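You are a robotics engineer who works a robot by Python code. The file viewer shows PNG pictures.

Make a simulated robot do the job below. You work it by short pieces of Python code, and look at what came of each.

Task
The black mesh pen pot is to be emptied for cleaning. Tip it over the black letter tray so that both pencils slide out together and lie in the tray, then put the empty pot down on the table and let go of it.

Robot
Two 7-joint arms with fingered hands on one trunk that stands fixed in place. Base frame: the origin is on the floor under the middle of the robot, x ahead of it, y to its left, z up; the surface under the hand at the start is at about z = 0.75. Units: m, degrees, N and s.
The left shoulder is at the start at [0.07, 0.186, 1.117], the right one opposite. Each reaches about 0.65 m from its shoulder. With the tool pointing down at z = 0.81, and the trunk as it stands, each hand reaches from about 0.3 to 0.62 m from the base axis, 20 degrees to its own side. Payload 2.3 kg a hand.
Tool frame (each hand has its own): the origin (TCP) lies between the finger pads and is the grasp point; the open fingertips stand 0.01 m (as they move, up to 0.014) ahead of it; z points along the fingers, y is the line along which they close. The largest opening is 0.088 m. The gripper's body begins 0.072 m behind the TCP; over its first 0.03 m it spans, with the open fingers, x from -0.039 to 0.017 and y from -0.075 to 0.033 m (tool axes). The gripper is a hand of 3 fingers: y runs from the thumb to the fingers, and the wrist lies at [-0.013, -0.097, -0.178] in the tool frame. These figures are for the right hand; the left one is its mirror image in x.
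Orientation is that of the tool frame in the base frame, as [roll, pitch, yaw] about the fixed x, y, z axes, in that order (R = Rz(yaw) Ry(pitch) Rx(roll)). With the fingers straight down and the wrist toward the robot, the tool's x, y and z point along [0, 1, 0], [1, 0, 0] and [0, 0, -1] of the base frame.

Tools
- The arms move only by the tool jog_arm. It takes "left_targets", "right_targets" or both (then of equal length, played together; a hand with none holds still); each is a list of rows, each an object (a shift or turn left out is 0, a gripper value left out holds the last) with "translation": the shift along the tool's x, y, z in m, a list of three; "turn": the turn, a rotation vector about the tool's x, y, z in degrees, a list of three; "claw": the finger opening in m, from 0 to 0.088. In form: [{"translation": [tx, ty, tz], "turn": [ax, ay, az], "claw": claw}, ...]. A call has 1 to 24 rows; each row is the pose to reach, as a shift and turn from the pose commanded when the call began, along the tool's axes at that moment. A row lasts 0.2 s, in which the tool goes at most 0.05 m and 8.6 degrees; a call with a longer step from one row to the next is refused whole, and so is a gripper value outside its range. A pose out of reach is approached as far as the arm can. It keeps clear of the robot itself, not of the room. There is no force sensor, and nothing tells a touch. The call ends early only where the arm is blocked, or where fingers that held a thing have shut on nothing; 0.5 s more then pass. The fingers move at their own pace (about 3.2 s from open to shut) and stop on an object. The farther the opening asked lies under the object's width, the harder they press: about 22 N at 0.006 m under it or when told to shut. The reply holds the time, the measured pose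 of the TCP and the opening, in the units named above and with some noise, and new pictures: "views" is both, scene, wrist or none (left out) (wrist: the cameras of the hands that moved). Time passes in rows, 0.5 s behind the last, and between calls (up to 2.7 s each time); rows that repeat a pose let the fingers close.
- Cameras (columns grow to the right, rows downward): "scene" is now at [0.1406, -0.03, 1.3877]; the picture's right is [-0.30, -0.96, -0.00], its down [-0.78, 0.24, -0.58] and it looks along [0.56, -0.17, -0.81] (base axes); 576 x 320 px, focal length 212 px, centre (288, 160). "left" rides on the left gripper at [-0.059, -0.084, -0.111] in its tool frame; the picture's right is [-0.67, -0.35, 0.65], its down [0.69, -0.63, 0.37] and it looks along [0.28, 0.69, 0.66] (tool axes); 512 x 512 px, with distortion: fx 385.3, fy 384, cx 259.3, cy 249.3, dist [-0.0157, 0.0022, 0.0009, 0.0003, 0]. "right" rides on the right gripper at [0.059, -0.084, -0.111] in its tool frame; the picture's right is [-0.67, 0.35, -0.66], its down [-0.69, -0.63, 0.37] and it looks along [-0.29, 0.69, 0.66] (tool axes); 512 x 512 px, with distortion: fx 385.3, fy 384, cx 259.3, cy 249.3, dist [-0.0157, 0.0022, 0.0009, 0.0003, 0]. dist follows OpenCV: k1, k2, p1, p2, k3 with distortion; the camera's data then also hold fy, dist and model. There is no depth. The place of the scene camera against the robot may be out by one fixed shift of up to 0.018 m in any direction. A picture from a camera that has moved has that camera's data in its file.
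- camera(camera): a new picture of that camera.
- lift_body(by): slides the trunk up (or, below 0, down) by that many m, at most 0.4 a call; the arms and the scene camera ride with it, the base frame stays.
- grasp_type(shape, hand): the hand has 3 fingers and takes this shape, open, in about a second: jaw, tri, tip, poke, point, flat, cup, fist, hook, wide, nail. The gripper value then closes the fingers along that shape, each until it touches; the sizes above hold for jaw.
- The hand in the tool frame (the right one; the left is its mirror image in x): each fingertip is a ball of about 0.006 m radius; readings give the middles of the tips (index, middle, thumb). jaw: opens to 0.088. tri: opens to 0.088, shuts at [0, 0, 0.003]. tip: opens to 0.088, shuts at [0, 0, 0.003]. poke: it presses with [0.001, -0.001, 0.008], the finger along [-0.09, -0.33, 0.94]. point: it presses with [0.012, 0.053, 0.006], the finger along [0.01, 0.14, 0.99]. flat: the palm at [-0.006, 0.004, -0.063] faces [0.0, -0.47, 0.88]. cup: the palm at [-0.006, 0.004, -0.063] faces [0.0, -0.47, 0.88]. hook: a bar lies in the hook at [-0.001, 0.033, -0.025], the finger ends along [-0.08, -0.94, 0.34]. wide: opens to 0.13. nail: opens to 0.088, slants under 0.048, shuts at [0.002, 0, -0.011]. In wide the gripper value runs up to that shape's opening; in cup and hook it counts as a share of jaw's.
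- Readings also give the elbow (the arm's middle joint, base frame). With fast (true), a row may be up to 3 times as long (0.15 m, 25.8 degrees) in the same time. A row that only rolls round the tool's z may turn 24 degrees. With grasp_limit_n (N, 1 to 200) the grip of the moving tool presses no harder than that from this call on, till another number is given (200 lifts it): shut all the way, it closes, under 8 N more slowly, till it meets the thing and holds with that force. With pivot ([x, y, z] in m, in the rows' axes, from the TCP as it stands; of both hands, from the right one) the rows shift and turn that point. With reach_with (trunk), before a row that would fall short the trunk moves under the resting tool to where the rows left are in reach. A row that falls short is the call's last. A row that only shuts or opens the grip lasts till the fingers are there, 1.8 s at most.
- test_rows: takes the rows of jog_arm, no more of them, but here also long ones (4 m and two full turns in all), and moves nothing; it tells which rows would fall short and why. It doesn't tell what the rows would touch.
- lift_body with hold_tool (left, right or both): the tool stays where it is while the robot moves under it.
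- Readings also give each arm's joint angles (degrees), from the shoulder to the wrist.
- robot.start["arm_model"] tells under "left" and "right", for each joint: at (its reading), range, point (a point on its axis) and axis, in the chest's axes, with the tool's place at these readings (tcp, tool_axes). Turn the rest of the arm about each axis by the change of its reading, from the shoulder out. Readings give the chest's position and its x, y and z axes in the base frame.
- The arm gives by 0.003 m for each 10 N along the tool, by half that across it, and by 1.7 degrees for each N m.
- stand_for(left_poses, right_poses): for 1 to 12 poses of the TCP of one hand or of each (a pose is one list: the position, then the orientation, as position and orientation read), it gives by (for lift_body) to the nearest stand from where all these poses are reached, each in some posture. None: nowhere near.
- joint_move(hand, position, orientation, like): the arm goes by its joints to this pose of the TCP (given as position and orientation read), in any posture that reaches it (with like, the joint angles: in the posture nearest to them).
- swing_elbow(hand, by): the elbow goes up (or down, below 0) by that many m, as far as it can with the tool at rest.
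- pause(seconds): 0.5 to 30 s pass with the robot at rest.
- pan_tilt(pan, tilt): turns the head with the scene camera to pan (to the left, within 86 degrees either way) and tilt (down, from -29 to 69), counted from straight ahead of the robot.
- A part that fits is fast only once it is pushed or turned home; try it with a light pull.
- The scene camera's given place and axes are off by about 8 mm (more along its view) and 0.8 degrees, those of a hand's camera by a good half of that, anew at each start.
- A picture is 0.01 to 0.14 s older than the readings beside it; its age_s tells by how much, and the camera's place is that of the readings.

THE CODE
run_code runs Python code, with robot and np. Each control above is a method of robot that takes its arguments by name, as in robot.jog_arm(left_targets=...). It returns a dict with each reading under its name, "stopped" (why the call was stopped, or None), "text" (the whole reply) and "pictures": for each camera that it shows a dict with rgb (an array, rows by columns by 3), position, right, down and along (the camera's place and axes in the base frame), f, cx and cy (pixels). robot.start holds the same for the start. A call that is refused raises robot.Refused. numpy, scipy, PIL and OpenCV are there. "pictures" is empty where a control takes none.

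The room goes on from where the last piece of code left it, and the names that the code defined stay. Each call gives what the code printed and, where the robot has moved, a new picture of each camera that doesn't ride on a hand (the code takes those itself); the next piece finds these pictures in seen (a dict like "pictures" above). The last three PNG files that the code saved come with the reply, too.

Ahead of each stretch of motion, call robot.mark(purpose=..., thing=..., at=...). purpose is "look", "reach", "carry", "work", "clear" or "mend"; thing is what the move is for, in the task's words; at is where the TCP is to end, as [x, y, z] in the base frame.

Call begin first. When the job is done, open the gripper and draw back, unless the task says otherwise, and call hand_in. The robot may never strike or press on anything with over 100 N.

Request:
begin()

```text
The code runs in /workdir/runs/start0.
clock: 0.0
left_position: [0.3798, -0.0081, 1.1368]
left_orientation: [180.0, -0.2, 90.0]
left_gripper_width: 0.0876
left_shape: jaw
left_fingertips: [[-0.005, 0.0483, 0.0027], [0.0086, 0.0504, 0.0022], [0.0001, -0.0501, 0.0011]]
left_joint angles: [142.2, 11.4, 79.5, 92.2, 104.6, 82.2, -101.4]
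left_elbow: [0.2138, 0.2103, 1.2952]
right_position: [0.3516, -0.29, 1.1321]
right_orientation: [-179.9, -0.2, 90.0]
right_gripper_width: 0.0877
right_shape: jaw
right_fingertips: [[0.0051, 0.0494, 0.0021], [-0.0097, 0.05, 0.002], [0.0004, -0.0495, 0.0014]]
right_joint angles: [170.1, 72.3, 51.0, 110.6, -77.9, -88.3, 33.8]
right_elbow: [0.0981, -0.3974, 1.2044]
trunk travel left (down, up): [-0.675, 0.165]
chest position: [0.004, -0.0032, 1.1177]
chest axes: [[1.0, -0.0002, -0.0035], [0.0002, 1.0, 0.0024], [0.0035, -0.0024, 1.0]]
head pan, tilt: [-17.2, 54.1]
at 0 s; pictures: scene
```

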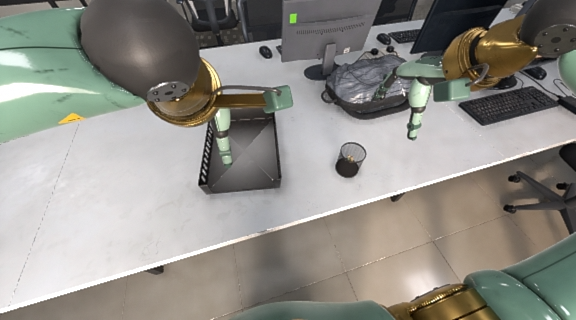

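```python
from PIL import Image
import json
s=robot.start
print(s.keys())
print(s['arm_model'])
p=s['pictures']['scene']
print({k:v for k,v in p.items() if k!='rgb'})
def save(p,name,scale=1,crop=None):
    im=Image.fromarray(p['rgb'])
    if crop: im=im.crop(crop)
    im=im.resize((int(im.width*scale),int(im.height*scale)),Image.LANCZOS)
    im.save(name)
save(p,'scene.png',5,(180,90,400,220))
L=robot.camera(camera='left');R=robot.camera(camera='right')
print(L['text']);print(R['text'])
save(L['pictures']['left'],'l.png',1.5);save(R['pictures']['right'],'r.png',1.5)
```

```text
dict_keys(['stopped', 'text', 'clock', 'left_position', 'left_orientation', 'left_gripper_width', 'left_shape', 'left_fingertips', 'left_joint angles', 'left_elbow', 'right_position', 'right_orientation', 'right_gripper_width', 'right_shape', 'right_fingertips', 'right_joint angles', 'right_elbow', 'trunk travel left (down, up)', 'chest position', 'chest axes', 'head pan, tilt', 'pictures', 'arm_model'])
{'left': {'at': [142.22, 11.35, 79.53, 92.25, 104.61, 82.17, -101.42], 'range': [[-66.0, 170.0], [-23.0, 147.0], [-147.0, 147.0], [2.0, 144.0], [-164.0, 164.0], [-115.0, 115.0], [-172.0, 172.0]], 'point': [[0.066, 0.1349, -0.0004], [0.066, 0.1887, -0.0005], [0.1071, 0.2023, 0.0528], [0.2089, 0.2119, 0.1782], [0.239, 0.15, 0.1971], [0.2733, 0.0105, 0.1991], [0.3066, 0.0104, 0.1554]], 'axis': [[0.0, -1.0, 0.0024], [-0.7925, 0.0015, 0.6099], [-0.598, -0.1987, -0.7765], [0.7575, 0.1767, -0.6285], [-0.2385, 0.971, -0.0144], [0.7792, 0.2001, 0.594], [-0.6068, 0.0031, 0.7949]], 'slides': [False, False, False, False, False, False, False], 'tcp': [0.3712, -0.0028, 0.022], 'tool_axes': [[0.0001, 1.0, -0.0038], [1.0, -0.0001, 0.0062], [0.0062, -0.0038, -1.0]]}, 'right': {'at': [170.14, 72.3, 51.04, 110.58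, -77.89, -88.3, 33.82], 'range': [[-66.0, 170.0], [-23.0, 147.0], [-147.0, 147.0], [2.0, 144.0], [-164.0, 164.0], [-115.0, 115.0], [-172.0, 172.0]], 'point': [[0.066, -0.1295, 0.0003], [0.066, -0.1832, 0.0004], [0.0695, -0.2486, 0.0211], [0.0949, -0.3955, 0.0839], [0.1478, -0.3765, 0.1277], [0.2453, -0.2964, 0.1964], [0.2787, -0.2966, 0.1527]], 'axis': [[0.0, -1.0, 0.0024], [0.9858, -0.0004, -0.1678], [0.051, -0.9519, 0.302], [-0.6661, 0.1929, 0.7205], [0.6787, 0.5574, 0.4782], [0.4422, -0.83, 0.3398], [0.6062, -0.0027, -0.7953]], 'slides': [False, False, False, False, False, False, False], 'tcp': [0.3432, -0.2843, 0.0191], 'tool_axes': [[0.0005, 1.0, -0.003], [1.0, -0.0005, 0.0054], [0.0054, -0.003, -1.0]]}}
{'position': array([ 0.1406, -0.03  ,  1.3877]), 'right': array([-0.2959, -0.9552, -0.0013]), 'down': array([-0.776 ,  0.2412, -0.5827]), 'along': array([ 0.557 , -0.1714, -0.8127]), 'f': 212.3, 'cx': 288.0, 'cy': 160.0, 'age_s': 0.134}
taken
taken
at 0 s; pictures: scene.png, l.png, r.png
```

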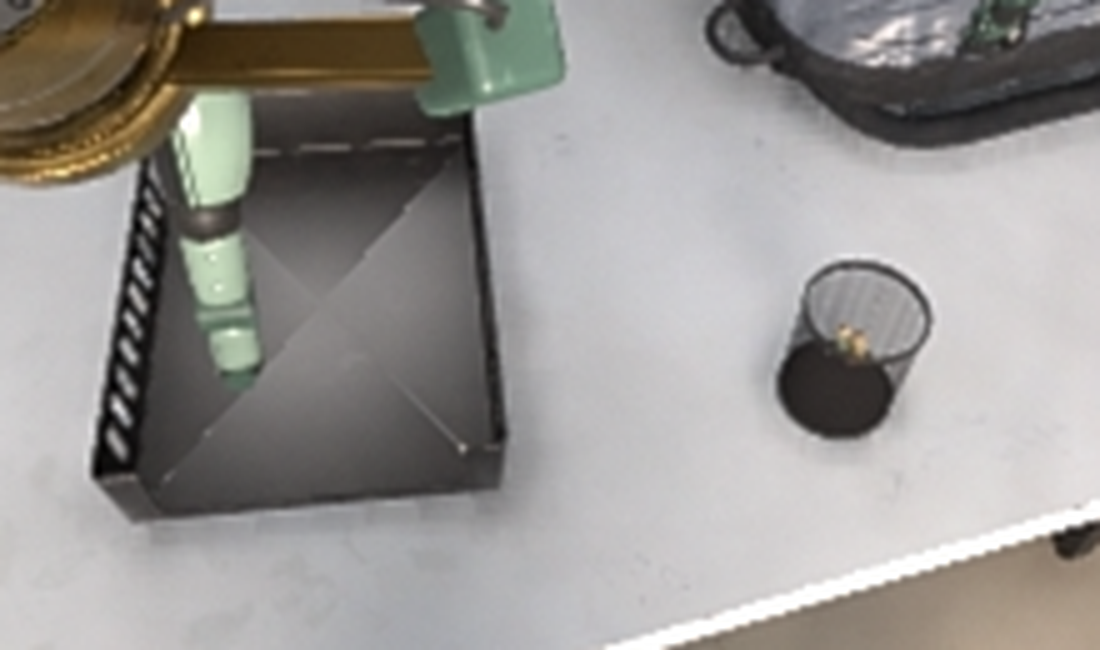

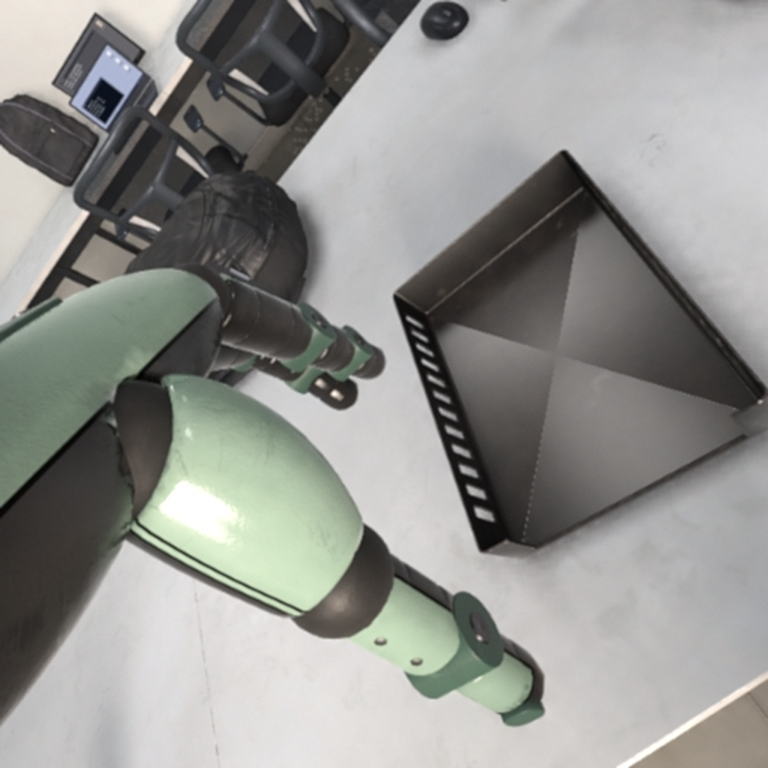

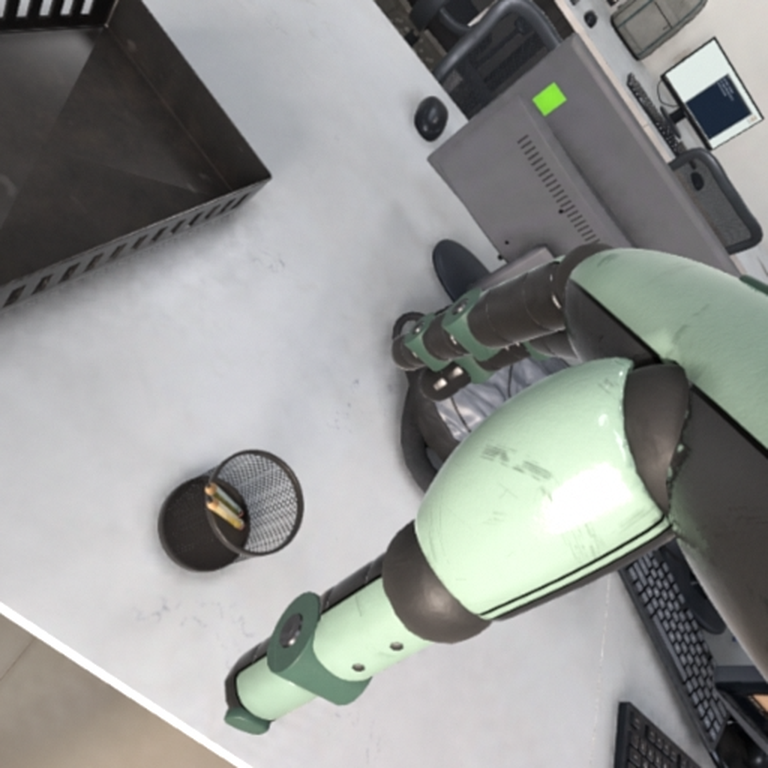

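```python
import cv2
from scipy.spatial.transform import Rotation as Rot
S0=s['pictures']['scene'];L0=L['pictures']['left'];R0=R['pictures']['right']
for q in (L0,R0): print({k:v for k,v in q.items() if k!='rgb'})
def ray(p,u,v):
    if 'dist' in p:
        K=np.array([[p['f'],0,p['cx']],[0,p.get('fy',p['f']),p['cy']],[0,0,1]])
        x,y=cv2.undistortPoints(np.array([[[u,v]]],float),K,np.array(p['dist'],float))[0,0]
    else: x,y=(u-p['cx'])/p['f'],(v-p['cy'])/p['f']
    d=np.array(p['right'])*x+np.array(p['down'])*y+np.array(p['along'])
    return np.array(p['position']),d/np.linalg.norm(d)
def onz(p,u,v,z):
    o,d=ray(p,u,v);return o+d*(z-o[2])/d[2]
def proj(p,P):
    P=np.atleast_2d(P)-np.array(p['position'])
    x=P@np.array(p['right']);y=P@np.array(p['down']);z=P@np.array(p['along'])
    x=x/z;y=y/z
    if 'dist' in p:
        k1,k2,p1,p2,k3=p['dist'];r2=x*x+y*y;c=1+k1*r2+k2*r2*r2
        x,y=x*c+2*p1*x*y+p2*(r2+2*x*x),y*c+p1*(r2+2*y*y)+2*p2*x*y
    return np.c_[p['cx']+p['f']*x,p['cy']+p.get('fy',p['f'])*y]
def tri(*rs):
    A=np.zeros((3,3));b=np.zeros(3)
    for o,d in rs:
        M=np.eye(3)-np.outer(d,d);A+=M;b+=M@o
    X=np.linalg.solve(A,b)
    return X,[np.linalg.norm(np.cross(X-o,d)) for o,d in rs]
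save(R0,'r.png',8,(95,285,215,395))
save(S0,'scene.png',16,(325,132,380,187))
save(S0,'s2.png',2.5)
```

```text
{'position': array([ 0.2942, -0.0678,  1.2458]), 'right': array([-0.3487, -0.6687, -0.6567]), 'down': array([-0.6278,  0.6869, -0.3661]), 'along': array([ 0.6959,  0.2846, -0.6593]), 'f': 385.3, 'cx': 259.3, 'cy': 249.3, 'fy': 384.0, 'dist': array([-0.0157,  0.0022,  0.0009,  0.0003,  0.    ]), 'model': 'radial', 'age_s': 0.109}
{'position': array([ 0.2687, -0.2313,  1.2436]), 'right': array([ 0.3495, -0.6702,  0.6547]), 'down': array([-0.631 , -0.685 , -0.3643]), 'along': array([ 0.6927, -0.2858, -0.6623]), 'f': 385.3, 'cx': 259.3, 'cy': 249.3, 'fy': 384.0, 'dist': array([-0.0157,  0.0022,  0.0009,  0.0003,  0.    ]), 'model': 'radial', 'age_s': 0.119}
at 0 s; pictures: r.png, scene.png, s2.png
```

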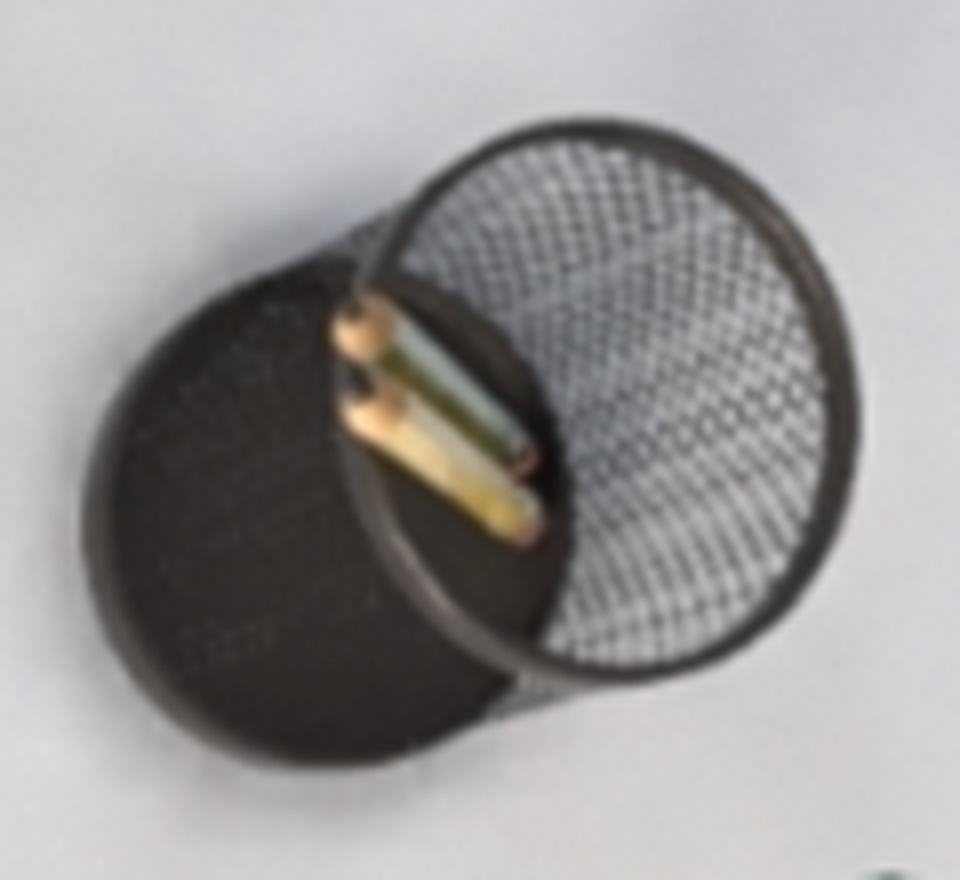

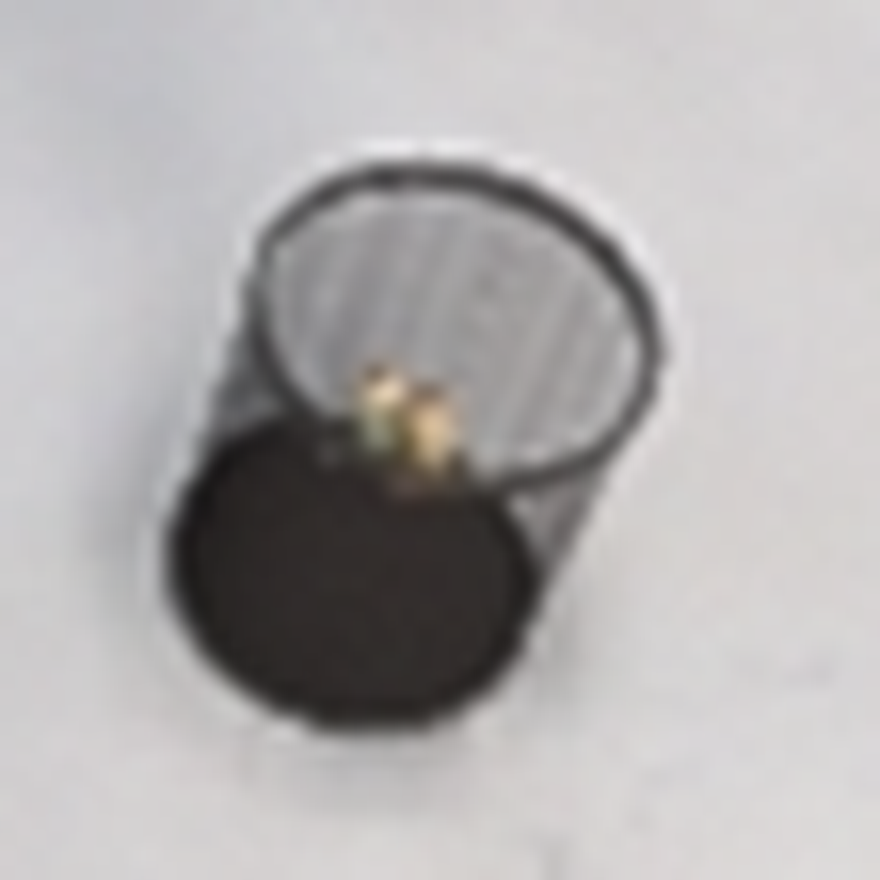

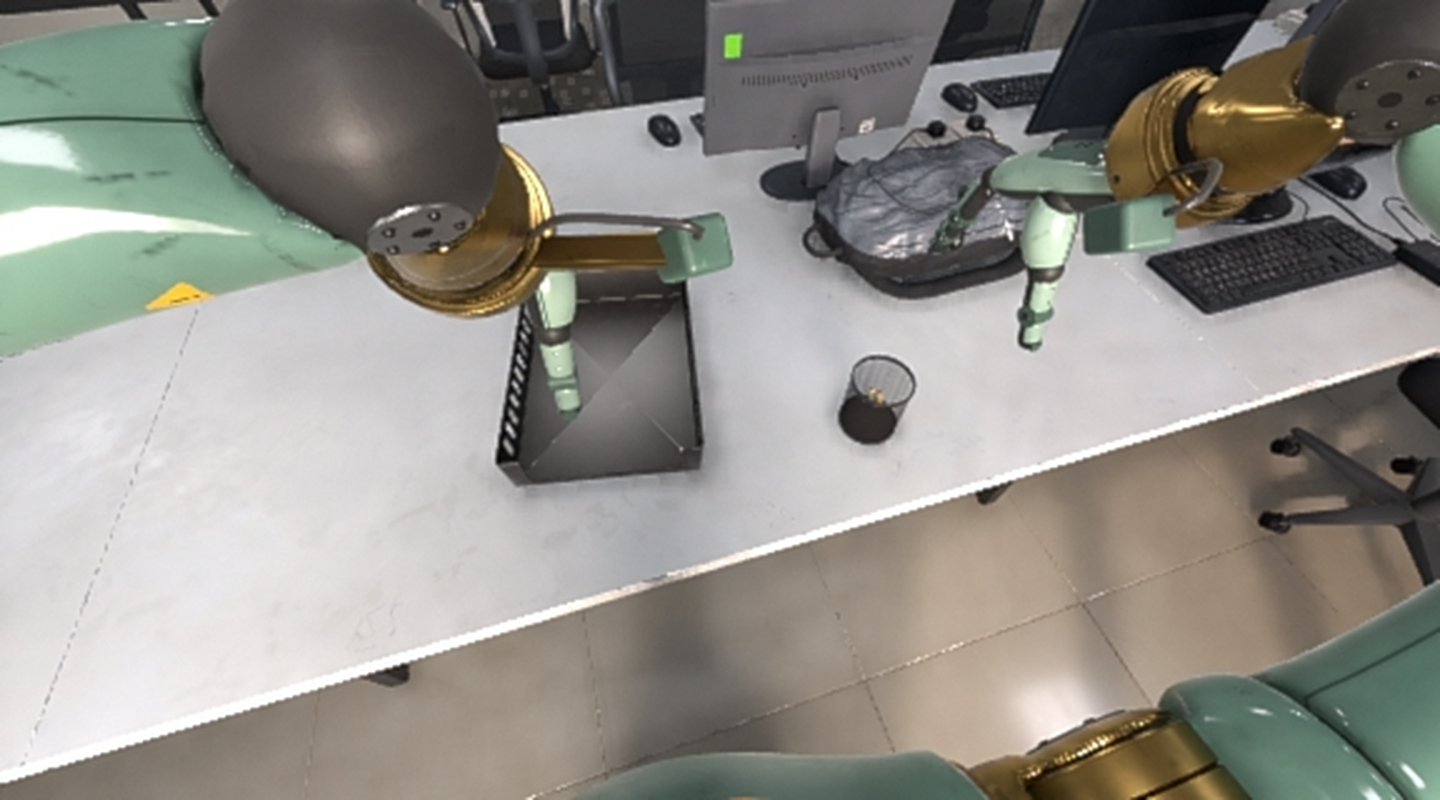

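```python
from scipy.optimize import least_squares
def c(pts,x0,y0,sc): return [(x0+X/sc,y0+Y/sc) for X,Y in pts]
rimR=c([(590,117),(700,143),(790,220),(845,320),(862,420),(840,530),(780,620),(700,670),(620,686),(520,670),(440,630),(370,545),(335,440),(385,230),(450,165),(520,128)],94.5,284.5,8)
baseR=c([(82,530),(100,430),(160,340),(250,282),(330,260),(100,630),(170,720),(250,760),(330,770),(420,755),(490,712),(570,540),(572,470),(540,370)],94.5,284.5,8)
rimS=c([(420,160),(520,180),(600,235),(655,310),(665,365),(640,430),(590,475),(510,497),(300,410),(255,330),(250,270),(285,210),(350,172)],325,132,16)
baseS=c([(165,555),(185,480),(240,430),(180,630),(250,700),(370,733),(460,710),(520,650),(540,580)],325,132,16)
def fitc(p,pts,z):
    P=np.array([onz(p,u,v,z)[:2] for u,v in pts])
    r=least_squares(lambda x:np.linalg.norm(P-x[:2],axis=1)-x[2],[*P.mean(0),.04])
    return r.x.round(4),np.abs(r.fun).mean().round(5)
for z in (.73,.74,.75,.76): print('base',z,fitc(R0,baseR,z),fitc(S0,baseS,z))
for z in (.82,.83,.84,.85,.86): print('rim',z,fitc(R0,rimR,z),fitc(S0,rimS,z))
print('tips',tri(ray(R0,94.5+350/8,284.5+305/8),ray(S0,325+378/16,132+370/16)),tri(ray(R0,94.5+360/8,284.5+380/8),ray(S0,325+428/16,132+392/16)))
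# tray
print('far right top',tri(ray(L0,565/1.5,151/1.5),ray(R0,271/1.5,177/1.5)))
print('near right top',tri(ray(L0,765/1.5,398/1.5),ray(S0,180+506/5,90+442/5)))
print('near left top',tri(ray(L0,482/1.5,552/1.5),ray(S0,180+93/5,90+477/5)))
for n,(u,v) in dict(nl=(180+130/5,90+520/5),nr=(180+500/5,90+488/5)).items(): print(n,onz(S0,u,v,.75))
for n,(u,v) in dict(fl=(394,294),fr=(565,151),nl=(482,552),nr=(765,398)).items(): print(n,onz(L0,u/1.5,v/1.5,.82))
print('mouse',tri(ray(L0,444/1.5,20/1.5),ray(R0,431/1.5,118/1.5),ray(S0,664/2.5,129/2.5)))
for u,v in [(0,778),(700,565),(1440,352)]: print('edge',onz(S0,u/2.5,v/2.5,.75))
for u,v in [(0,606),(250,768)]: print('edgeR',onz(R0,u/1.5,v/1.5,.75))
for u,v in [(620,768),(768,675)]: print('edgeL',onz(L0,u/1.5,v/1.5,.75))
for u,v in [(905,298),(810,250),(1020,270),(1150,265),(1205,312)]: print('bag/kb',onz(S0,u/2.5,v/2.5,.75))
save(L0,'l.png',3.5,(250,85,512,385))
save(R0,'r.png',4,(0,0,220,220))
```

```text
base 0.73 (array([ 0.4919, -0.3645,  0.0444]), np.float64(0.00085)) (array([ 0.4933, -0.3665,  0.0434]), np.float64(0.00098))
base 0.74 (array([ 0.4875, -0.3619,  0.0435]), np.float64(0.00083)) (array([ 0.488 , -0.3613,  0.0428]), np.float64(0.00097))
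base 0.75 (array([ 0.4832, -0.3593,  0.0426]), np.float64(0.00081)) (array([ 0.4826, -0.3562,  0.0421]), np.float64(0.00095))
base 0.76 (array([ 0.4788, -0.3567,  0.0418]), np.float64(0.0008)) (array([ 0.4773, -0.3511,  0.0414]), np.float64(0.00094))
rim 0.82 (array([ 0.4935, -0.3657,  0.0447]), np.float64(0.00075)) (array([ 0.4954, -0.3706,  0.0437]), np.float64(0.0007))
rim 0.83 (array([ 0.4882, -0.3625,  0.0436]), np.float64(0.00073)) (array([ 0.4891, -0.3646,  0.043 ]), np.float64(0.00069))
rim 0.84 (array([ 0.4829, -0.3594,  0.0426]), np.float64(0.00071)) (array([ 0.4829, -0.3586,  0.0422]), np.float64(0.00067))
rim 0.85 (array([ 0.4776, -0.3562,  0.0415]), np.float64(0.0007)) (array([ 0.4766, -0.3526,  0.0414]), np.float64(0.00066))
rim 0.86 (array([ 0.4723, -0.353 ,  0.0405]), np.float64(0.00068)) (array([ 0.4704, -0.3466,  0.0406]), np.float64(0.00065))
tips (array([ 0.44204789, -0.30772429,  0.89404458]), [np.float64(0.0011171498255681952), np.float64(0.0011171498255680514)]) (array([ 0.43540326, -0.31431517,  0.89364805]), [np.float64(0.0008476830010866978), np.float64(0.0008476830010866698)])
far right top (array([ 0.78345681, -0.17761172,  0.82779386]), [np.float64(0.0025596528983798834), np.float64(0.002559652898379898)])
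near right top (array([ 0.45694517, -0.10980076,  0.83999488]), [np.float64(0.003737501123673947), np.float64(0.003737501123673943)])
near left top (array([0.52962771, 0.13884839, 0.79430803]), [np.float64(0.007624082260555687), np.float64(0.0076240822605557505)])
nl [0.52582749 0.13632019 0.75      ]
nr [ 0.47600558 -0.10468638  0.75      ]
fl [0.83498939 0.05931189 0.82      ]
fr [ 0.7886238  -0.17877505  0.82      ]
nl [0.51014037 0.12093429 0.82      ]
nr [ 0.4644774  -0.11576813  0.82      ]
mouse (array([ 1.30977298, -0.26239009,  0.77198623]), [np.float64(0.005274765523358805), np.float64(0.0012679061827358842), np.float64(0.004047135632981898)])
edge [0.35165674 0.64423905 0.75      ]
edge [ 0.35036872 -0.06877093  0.75      ]
edge [ 0.32960036 -1.27650179  0.75      ]
edgeR [ 0.34710946 -0.27405782  0.75      ]
edgeR [ 0.34875695 -0.50533291  0.75      ]
edgeL [0.34609189 0.13816063 0.75      ]
edgeL [0.34609261 0.01083706 0.75      ]
bag/kb [ 0.68901003 -0.53085262  0.75      ]
bag/kb [ 0.85493136 -0.42501439  0.75      ]
bag/kb [ 0.69187992 -0.76247739  0.75      ]
bag/kb [ 0.63372277 -0.99452229  0.75      ]
bag/kb [ 0.50979942 -0.99396737  0.75      ]
at 0 s; pictures: l.png, r.png
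```

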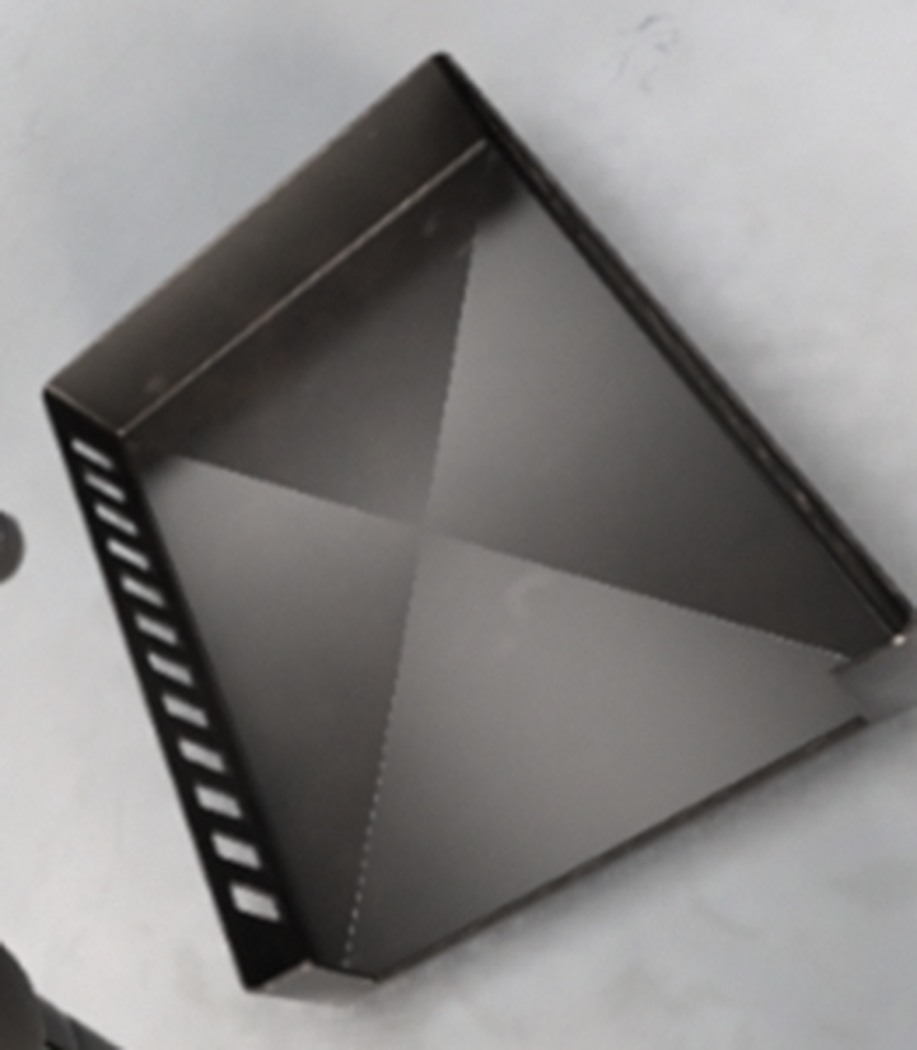

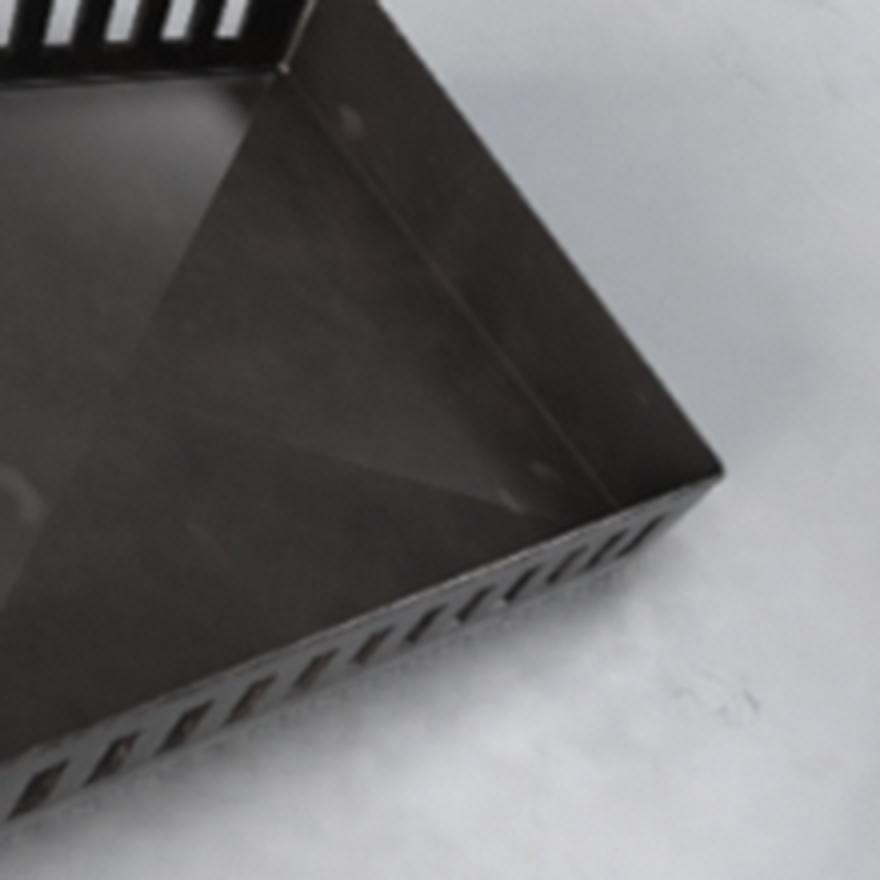

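```python
np.set_printoptions(precision=3,suppress=True,linewidth=160)
M=s['arm_model']['right'];q0=np.array(M['at']);rng=np.array(M['range']);PT=np.array(M['point']);AX=np.array(M['axis']);AX/=np.linalg.norm(AX,axis=1)[:,None]
Cp=np.array(s['chest position']);Ca=np.array(s['chest axes']).T
def rv(a,deg): return Rot.from_rotvec(np.array(a,float)*np.radians(deg)).as_matrix()
def fk(q,dz=0):
    Rm=np.eye(3);t=np.zeros(3);pts=[]
    for i in range(7):
        pts.append(Rm@PT[i]+t)
        r=cv2.Rodrigues(AX[i]*np.radians(q[i]-q0[i]))[0]
        t=t+Rm@(PT[i]-r@PT[i]);Rm=Rm@r
    o=Cp+[0,0,dz]
    return o+Ca@(Rm@np.array(M['tcp'])+t),Ca@Rm@np.array(M['tool_axes']).T,o+np.array(pts)@Ca.T
print(fk(q0))
def ik(P,Rm,qs,dz=0,w=.0003,mid=0):
    qm=np.array([40,35,0,80,0,0,0])
    def f(q):
        p,r,_=fk(q,dz)
        return np.r_[(p-P)*10,cv2.Rodrigues(r@Rm.T)[0].ravel()*2,(q-qs)*w,(q-qm)*mid]
    r=least_squares(f,np.clip(qs,rng[:,0]+1.1,rng[:,1]-1.1),bounds=(rng[:,0]+1,rng[:,1]-1),max_nfev=60)
    return r.x,np.linalg.norm(r.fun[:3])/10,np.degrees(np.linalg.norm(r.fun[3:6])/2)
Z=np.array([0,0,1.])
Rside=np.array([[0,0,1],[0,-1,0],[1,0,0.]]) # x up, z ahead
def Rgrasp(haz,pitch): # haz: heading of the wrist->TCP line; pitch about tool y
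    return rv(Z,haz+28.6)@rv([0,1,0],pitch)@Rside
pot=np.array([.483,-.359,.75])
def eul(Rm): return Rot.from_matrix(Rm).as_euler('xyz',degrees=True)
def mat(e): return Rot.from_euler('xyz',e,degrees=True).as_matrix()
Pc=np.array(s['right_position']);Rc=mat(s['right_orientation'])
def interp(A,B,n):
    w=Rot.from_matrix(B[1]@A[1].T).as_rotvec()
    return [(A[0]+(B[0]-A[0])*k/n,Rot.from_rotvec(w*k/n).as_matrix()@A[1]) for k in range(1,n+1)]
def follow(path,q,dz=0,show=1):
    for i,(P,Rm) in enumerate(path):
        q,e,a=ik(P,Rm,q,dz,mid=.0001)
        if (i+1)%show==0:
            pts=fk(q,dz)[2];print(i,q.round(0),round(e,4),round(a,1),'elb',pts[3],'wr',pts[5])
    return q
for dz in (0,-.12):
  for haz in (-20,10):
    print('dz',dz,'haz',haz)
    Rg=Rgrasp(haz,10);G=pot+[0,0,.058]
    q=follow(interp((Pc+[0,0,dz],Rc),(G-.08*Rg[:,2],Rg),12)+interp((G-.08*Rg[:,2],Rg),(G,Rg),4),q0,dz,4)
    for nm,h2,phi,C in (('pron',-28,72,[.59,-.09,.89]),('sup',55,-45,[.56,.02,.89])):
        print(nm)
        R1=Rgrasp(h2 + (20 if nm=='pron' else -20),10);C=np.array(C)
        ax=np.cross(Z,[np.cos(np.radians(phi)),np.sin(np.radians(phi)),0])
        follow(interp((G,Rg),(C,R1),5)+[(C,rv(ax,t)@R1) for t in np.linspace(0,145,16)[1:]],q,dz,5)
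```

```text
(array([ 0.347, -0.288,  1.135]), array([[ 0.001,  1.   ,  0.002],
       [ 1.   , -0.001, -0.001],
       [-0.001,  0.002, -1.   ]]), array([[ 0.07 , -0.133,  1.117],
       [ 0.07 , -0.186,  1.117],
       [ 0.074, -0.252,  1.138],
       [ 0.099, -0.399,  1.2  ],
       [ 0.152, -0.38 ,  1.244],
       [ 0.25 , -0.3  ,  1.313],
       [ 0.283, -0.3  ,  1.269]]))
dz 0 haz -20
3 [ 144.  112.   60.  134. -113.  -68.   58.] 0.0 0.0 elb [ 0.04  -0.406  1.056] wr [ 0.214 -0.339  1.157]
7 [ 147.  146.   31.  129. -158.  -36.   80.] 0.0 0.0 elb [-0.012 -0.324  0.953] wr [ 0.196 -0.335  0.993]
11 [159. 146.  -5.  94. -73.  37.  17.] 0.0001 0.0 elb [ 0.024 -0.313  0.931] wr [ 0.215 -0.302  0.84 ]
15 [169. 146.  -8.  89. -63.  31.   7.] 0.0388 4.3 elb [ 0.056 -0.312  0.925] wr [ 0.254 -0.303  0.85 ]
pron
4 [169. 146. -21. 118. -45.  33. -21.] 0.172 17.0 elb [ 0.054 -0.307  0.923] wr [ 0.24  -0.205  0.913]
9 [169. 146. -22. 120. -53.  36. -62.] 0.1764 21.5 elb [ 0.054 -0.307  0.922] wr [ 0.237 -0.2    0.918]
14 [ 169.  146.  -23.  120.  -63.   35. -103.] 0.1824 26.5 elb [ 0.054 -0.307  0.922] wr [ 0.234 -0.194  0.917]
19 [ 169.  146.  -25.  119.  -71.   30. -146.] 0.186 29.2 elb [ 0.053 -0.306  0.922] wr [ 0.231 -0.191  0.91 ]
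sup
4 [169. 146. -24. 120. -21.  14. -50.] 0.1883 1.8 elb [ 0.053 -0.306  0.922] wr [ 0.233 -0.193  0.912]
9 [169. 146. -22. 120.  23.  19. -45.] 0.1894 7.2 elb [ 0.054 -0.307  0.922] wr [ 0.236 -0.198  0.917]
14 [169. 146. -21. 119.  61.  22. -34.] 0.1912 11.5 elb [ 0.054 -0.307  0.923] wr [ 0.239 -0.204  0.916]
19 [169. 146. -21. 117.  97.  22. -20.] 0.1925 13.8 elb [ 0.054 -0.308  0.923] wr [ 0.241 -0.208  0.91 ]
dz 0 haz 10
3 [144. 108.  61. 120. -96. -66.  39.] 0.0 0.0 elb [ 0.05  -0.41   1.069] wr [ 0.236 -0.382  1.167]
7 [131. 116.  38. 104. -69. -17.  16.] 0.0 0.0 elb [ 0.016 -0.399  1.047] wr [ 0.222 -0.43   1.005]
11 [169. 134.   1.  62.   1. -30. -51.] 0.004 0.8 elb [ 0.062 -0.351  0.957] wr [ 0.219 -0.439  0.844]
15 [169. 140.   0.  79.   9. -10. -66.] 0.0394 4.6 elb [ 0.059 -0.333  0.941] wr [ 0.248 -0.374  0.854]
pron
4 [ 169.  146.  -23.  110.  108.  -29. -171.] 0.174 20.1 elb [ 0.054 -0.307  0.922] wr [ 0.239 -0.211  0.881]
9 [ 169.  146.  -14.  103.   63.  -15. -171.] 0.1745 35.9 elb [ 0.055 -0.31   0.924] wr [ 0.255 -0.255  0.878]
14 [ 169.  146.  -23.  120.  -63.   35. -103.] 0.1824 26.5 elb [ 0.054 -0.307  0.922] wr [ 0.234 -0.194  0.917]
19 [ 169.  146.  -25.  119.  -71.   30. -146.] 0.186 29.2 elb [ 0.053 -0.306  0.922] wr [ 0.231 -0.191  0.91 ]
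sup
4 [169. 146. -24. 120. -21.  14. -50.] 0.1883 1.8 elb [ 0.053 -0.306  0.922] wr [ 0.233 -0.193  0.912]
9 [169. 146. -22. 120.  23.  19. -45.] 0.1894 7.2 elb [ 0.054 -0.307  0.922] wr [ 0.236 -0.198  0.917]
14 [169. 146. -21. 119.  61.  22. -34.] 0.1912 11.5 elb [ 0.054 -0.307  0.923] wr [ 0.239 -0.204  0.916]
19 [169. 146. -21. 117.  97.  22. -20.] 0.1925 13.8 elb [ 0.054 -0.308  0.923] wr [ 0.241 -0.208  0.91 ]
dz -0.12 haz -20
3 [ 151.  106.   64.  131. -106.  -75.   58.] 0.0 0.0 elb [ 0.057 -0.412  0.954] wr [ 0.214 -0.339  1.077]
7 [ 144.  131.   45.  138. -149.  -50.   91.] 0.0 0.0 elb [ 0.001 -0.369  0.876] wr [ 0.196 -0.335  0.953]
11 [ 153.  146.   31.  123. -163.  -34.  112.] 0.0198 11.6 elb [ 0.004 -0.324  0.826] wr [ 0.209 -0.354  0.87 ]
15 [ 169.  146.   19.  107. -163.  -27.  105.] 0.0287 14.1 elb [ 0.056 -0.321  0.811] wr [ 0.263 -0.356  0.844]
pron
4 [ 169.  146.    2.  128. -163.  -27.  106.] 0.1791 28.3 elb [ 0.057 -0.315  0.807] wr [ 0.252 -0.257  0.866]
9 [ 169.  146.    4.  129. -163.  -26.   59.] 0.1849 34.4 elb [ 0.057 -0.316  0.808] wr [ 0.25  -0.261  0.875]
14 [ 169.  146.    3.  130. -163.  -19.    8.] 0.1863 40.4 elb [ 0.057 -0.315  0.807] wr [ 0.25  -0.258  0.874]
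19 [ 169.  146.   -2.  128. -163.  -13.  -47.] 0.1826 42.0 elb [ 0.056 -0.314  0.806] wr [ 0.251 -0.247  0.861]
sup
4 [ 169.  146.  -14.  131. -163.  -18.   99.] 0.1964 7.5 elb [ 0.055 -0.31   0.804] wr [ 0.237 -0.209  0.847]
9 [ 169.  146.  -16.  132. -153.  -25.  136.] 0.1971 12.6 elb [ 0.055 -0.309  0.804] wr [ 0.233 -0.201  0.848]
14 [ 169.  146.  -14.  131. -123.  -27.  156.] 0.1985 15.1 elb [ 0.055 -0.31   0.804] wr [ 0.236 -0.207  0.846]
19 [169. 146. -14. 128. -88. -24. 171.] 0.1986 14.8 elb [ 0.055 -0.31   0.804] wr [ 0.241 -0.211  0.837]
dz -0.12 haz 10
3 [151. 103.  63. 116. -92. -73.  41.] 0.0 0.0 elb [ 0.065 -0.414  0.966] wr [ 0.236 -0.382  1.087]
7 [122. 114.  62. 111. -82. -30.  39.] 0.0 0.0 elb [ 0.012 -0.403  0.948] wr [ 0.222 -0.43   0.965]
11 [151. 127.  27.  93. -43. -15.   2.] 0.0 0.0 elb [ 0.024 -0.374  0.873] wr [ 0.222 -0.443  0.84 ]
15 [169. 123.   1.  93. -40.   1.   1.] 0.0072 0.6 elb [ 0.069 -0.38   0.873] wr [ 0.277 -0.392  0.829]
pron
4 [169. 146. -14. 130. -34.  36. -34.] 0.1786 19.0 elb [ 0.055 -0.31   0.804] wr [ 0.237 -0.208  0.846]
9 [169. 146. -15. 132. -43.  37. -75.] 0.184 24.2 elb [ 0.055 -0.309  0.804] wr [ 0.234 -0.204  0.85 ]
14 [ 169.  146.  -17.  132.  -53.   35. -117.] 0.1895 28.7 elb [ 0.055 -0.309  0.803] wr [ 0.231 -0.198  0.847]
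19 [ 169.  146.  -19.  131.  -58.   29. -163.] 0.1914 30.1 elb [ 0.054 -0.308  0.803] wr [ 0.23  -0.194  0.84 ]
sup
4 [169. 146. -18. 132.  -4.  19. -63.] 0.1951 8.1 elb [ 0.055 -0.308  0.803] wr [ 0.23  -0.196  0.843]
9 [169. 146. -16. 132.  27.  25. -44.] 0.1971 12.6 elb [ 0.055 -0.309  0.804] wr [ 0.233 -0.201  0.848]
14 [169. 146. -14. 131.  57.  27. -24.] 0.1985 15.1 elb [ 0.055 -0.31   0.804] wr [ 0.236 -0.207  0.846]
19 [169. 146. -14. 129.  87.  24.  -4.] 0.1984 14.9 elb [ 0.055 -0.31   0.804] wr [ 0.239 -0.21   0.84 ]
at 0 s; pictures: none, as the robot has not moved
```

```python
rs=np.random.RandomState(0)
def allik(P,Rm,dz=0,n=30):
    out=[]
    for k in range(n):
        qs=rs.uniform(rng[:,0],rng[:,1])
        q,e,a=ik(P,Rm,qs,dz,w=.00003)
        if e<.001 and a<.3: out.append(q)
    return sorted(out,key=lambda q:q[0])
for dz in (0,-.15):
  for haz in (-20,10):
    Rg=Rgrasp(haz,10);G=pot+[0,0,.058]
    print('dz',dz,'haz',haz)
    for q in allik(G,Rg,dz,20): print(q.round(0),fk(q,dz)[2][3])
def rows_from(path,P0,R0_,claw=None):
    out=[]
    for i,(P,Rm) in enumerate(path):
        d=dict(translation=(R0_.T@(P-P0)).tolist(),turn=np.degrees(Rot.from_matrix(R0_.T@Rm).as_rotvec()).tolist())
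        if claw is not None: d['claw']=float(claw[i] if np.ndim(claw) else claw)
        out.append(d)
    return out
for haz in (-20,10,30):
    Rg=Rgrasp(haz,10)
    path=interp((Pc,Rc),(G-.08*Rg[:,2],Rg),16)+interp((G-.08*Rg[:,2],Rg),(G,Rg),4)
    print(robot.test_rows(right_targets=rows_from(path,Pc,Rc))['text'])
    print(robot.stand_for(right_poses=[[*G,*eul(Rg)]])['text'])
```

```text
dz 0 haz -20
[  13.   -9. -135.   73.  -79.  -12.  -35.] [ 0.136 -0.166  0.898]
[ 13.  44. 134.  73. -59.  51.  28.] [ 0.126 -0.333  0.949]
[  15.  -12. -129.   73.   94.   16.  147.] [ 0.145 -0.158  0.902]
[  47.   50.   74.   73.  145.  -70. -132.] [ 0.186 -0.347  1.001]
[ 50.  49.  69.  73. -33.  71.  50.] [ 0.191 -0.346  1.004]
[  52.  -16.  -65.   73. -124.  -54.  -50.] [ 0.242 -0.143  0.971]
[ 57.  47.  55.  73. -27.  74.  55.] [ 0.207 -0.339  1.014]
[  71.    4.  -22.   73. -153.  -74.  -75.] [ 0.278 -0.211  1.023]
[73. 28. 13. 73. -1. 80. 80.] [ 0.259 -0.288  1.036]
[  73.   10.  -13.   73. -160.  -77.  -82.] [ 0.278 -0.233  1.03 ]
[  73.   12.  -10.   73. -162.  -78.  -84.] [ 0.277 -0.239  1.032]
[  73.   12.  -10.   73. -162.  -78.  -84.] [ 0.277 -0.239  1.032]
[74. 22.  4. 73.  6. 80. 86.] [ 0.268 -0.271  1.036]
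[74. 18. -2. 73. 11. 79. 90.] [ 0.273 -0.258  1.035]
dz 0 haz 10
[ 13.  47. 144.  51.  39. -30. -77.] [ 0.127 -0.344  0.96 ]
[  14.   16. -142.   51.  101.   43.  156.] [ 0.14  -0.263  0.913]
[  14.   16. -141.   51.  -80.  -43.  -23.] [ 0.141 -0.262  0.912]
[  15.   15. -140.   51.  -81.  -44.  -23.] [ 0.143 -0.261  0.912]
[ 17.  50. 134.  51.  51. -33. -82.] [ 0.132 -0.35   0.968]
[  18.   50.  131.   51. -126.   34.   96.] [ 0.134 -0.351  0.97 ]
[  19.   11. -129.   51.   87.   50.  157.] [ 0.155 -0.25   0.913]
[  31.   54.  101.   51. -102.   42.   90.] [ 0.152 -0.359  0.989]
[ 37.   5. -88.  51.  49.  69. 148.] [ 0.206 -0.231  0.937]
[ 42.  54.  78.  51.  93. -50. -91.] [ 0.169 -0.358  1.001]
[ 58.  48.  39.  51. 116. -62. -87.] [ 0.2   -0.346  1.016]
[ 64.  28. -10.  51. -25.  77. 110.] [ 0.24  -0.299  1.011]
dz -0.15 haz -20
[  13.   -9. -144.  112.    4.   37. -115.] [ 0.141 -0.163  0.75 ]
[  26.  -22. -128.  112.   16.   41. -145.] [ 0.179 -0.118  0.777]
[  26.  -22. -127.  112. -163.  -41.   34.] [ 0.179 -0.118  0.777]
[  30.   72.  123.  112.  156.  -66. -171.] [ 0.125 -0.398  0.897]
[ 47.  74. 103. 112. -22.  69.  15.] [ 0.134 -0.4    0.914]
[  60.   75.   87.  112.  159.  -70. -162.] [ 0.142 -0.401  0.925]
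[ 89. -22. -52. 112.  24.  67. 140.] [ 0.289 -0.118  0.951]
[  90.  -21.  -51.  112. -157.  -67.  -41.] [ 0.29  -0.12   0.953]
[  96.  -17.  -44.  112. -158.  -70.  -49.] [ 0.294 -0.136  0.973]
[ 105.   -6.  -32.  112. -163.  -75.  -64.] [ 0.296 -0.177  1.006]
[117.  36.  -1. 112.  -2.  81.  70.] [ 0.246 -0.321  1.031]
dz -0.15 haz 10
[  11.   17. -141.   96. -118.  -50.   35.] [ 0.128 -0.267  0.76 ]
[  25.   83.  125.   96.  109.  -24. -122.] [ 0.101 -0.412  0.932]
[  26.   84.  123.   96.  109.  -24. -121.] [ 0.101 -0.412  0.933]
[  39.   -3. -110.   96.   41.   80. -170.] [ 0.219 -0.195  0.793]
[  60.   85.   87.   96.  110.  -27. -118.] [ 0.108 -0.412  0.944]
[ 76.  -3. -69.  96.   6.  96. 153.] [ 0.291 -0.196  0.904]
[ 94.   8. -49.  96. -15.  94. 130.] [ 0.295 -0.236  0.968]
[100.  82.  41.  96. -69.  33.  65.] [ 0.119 -0.411  0.959]
[ 101.   82.   41.   96.  111.  -33. -115.] [ 0.119 -0.411  0.959]
[112.  30. -27.  96. -39.  81. 104.] [ 0.257 -0.309  1.019]
[ 112.   79.   26.   96.  112.  -36. -112.] [ 0.127 -0.409  0.968]
[122.  53.  -9.  96. -55.  61.  86.] [ 0.197 -0.371  1.019]
right hand would fall short: row 12, 13, 14, 15, 16, 17, 18, 19, 20 (row 12: joint 2, 5 at its end (1 is at the shoulder); short by 0.017 m and 6.0 degrees; another posture of the arm reaches the last pose; with reach_with the robot looks for a place from which the rows are in reach)
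right fingertips at the last pose, as now bent (base frame): [[0.492, -0.407, 0.814], [0.49, -0.408, 0.8], [0.475, -0.309, 0.809]]
by: -0.1
right hand would fall short: row 16, 17, 18, 19, 20 (row 16: joint 1 at its end (1 is at the shoulder); short by 0.006 m and 2.0 degrees; another posture of the arm reaches the last pose; with reach_with the robot looks for a place from which the rows are in reach)
right fingertips at the last pose, as now bent (base frame): [[0.514, -0.395, 0.814], [0.514, -0.397, 0.8], [0.451, -0.319, 0.809]]
by: -0.1
right hand would fall short: row 15, 16, 17, 18, 19, 20 (row 15: the arm is stretched; short by 0.016 m and 4.0 degrees; the last pose is in reach with the trunk moved by -0.1 m; with reach_with the robot looks for a place from which the rows are in reach)
right fingertips at the last pose, as now bent (base frame): [[0.525, -0.382, 0.814], [0.525, -0.383, 0.8], [0.439, -0.332, 0.809]]
by: -0.3
at 0 s; pictures: scene
```

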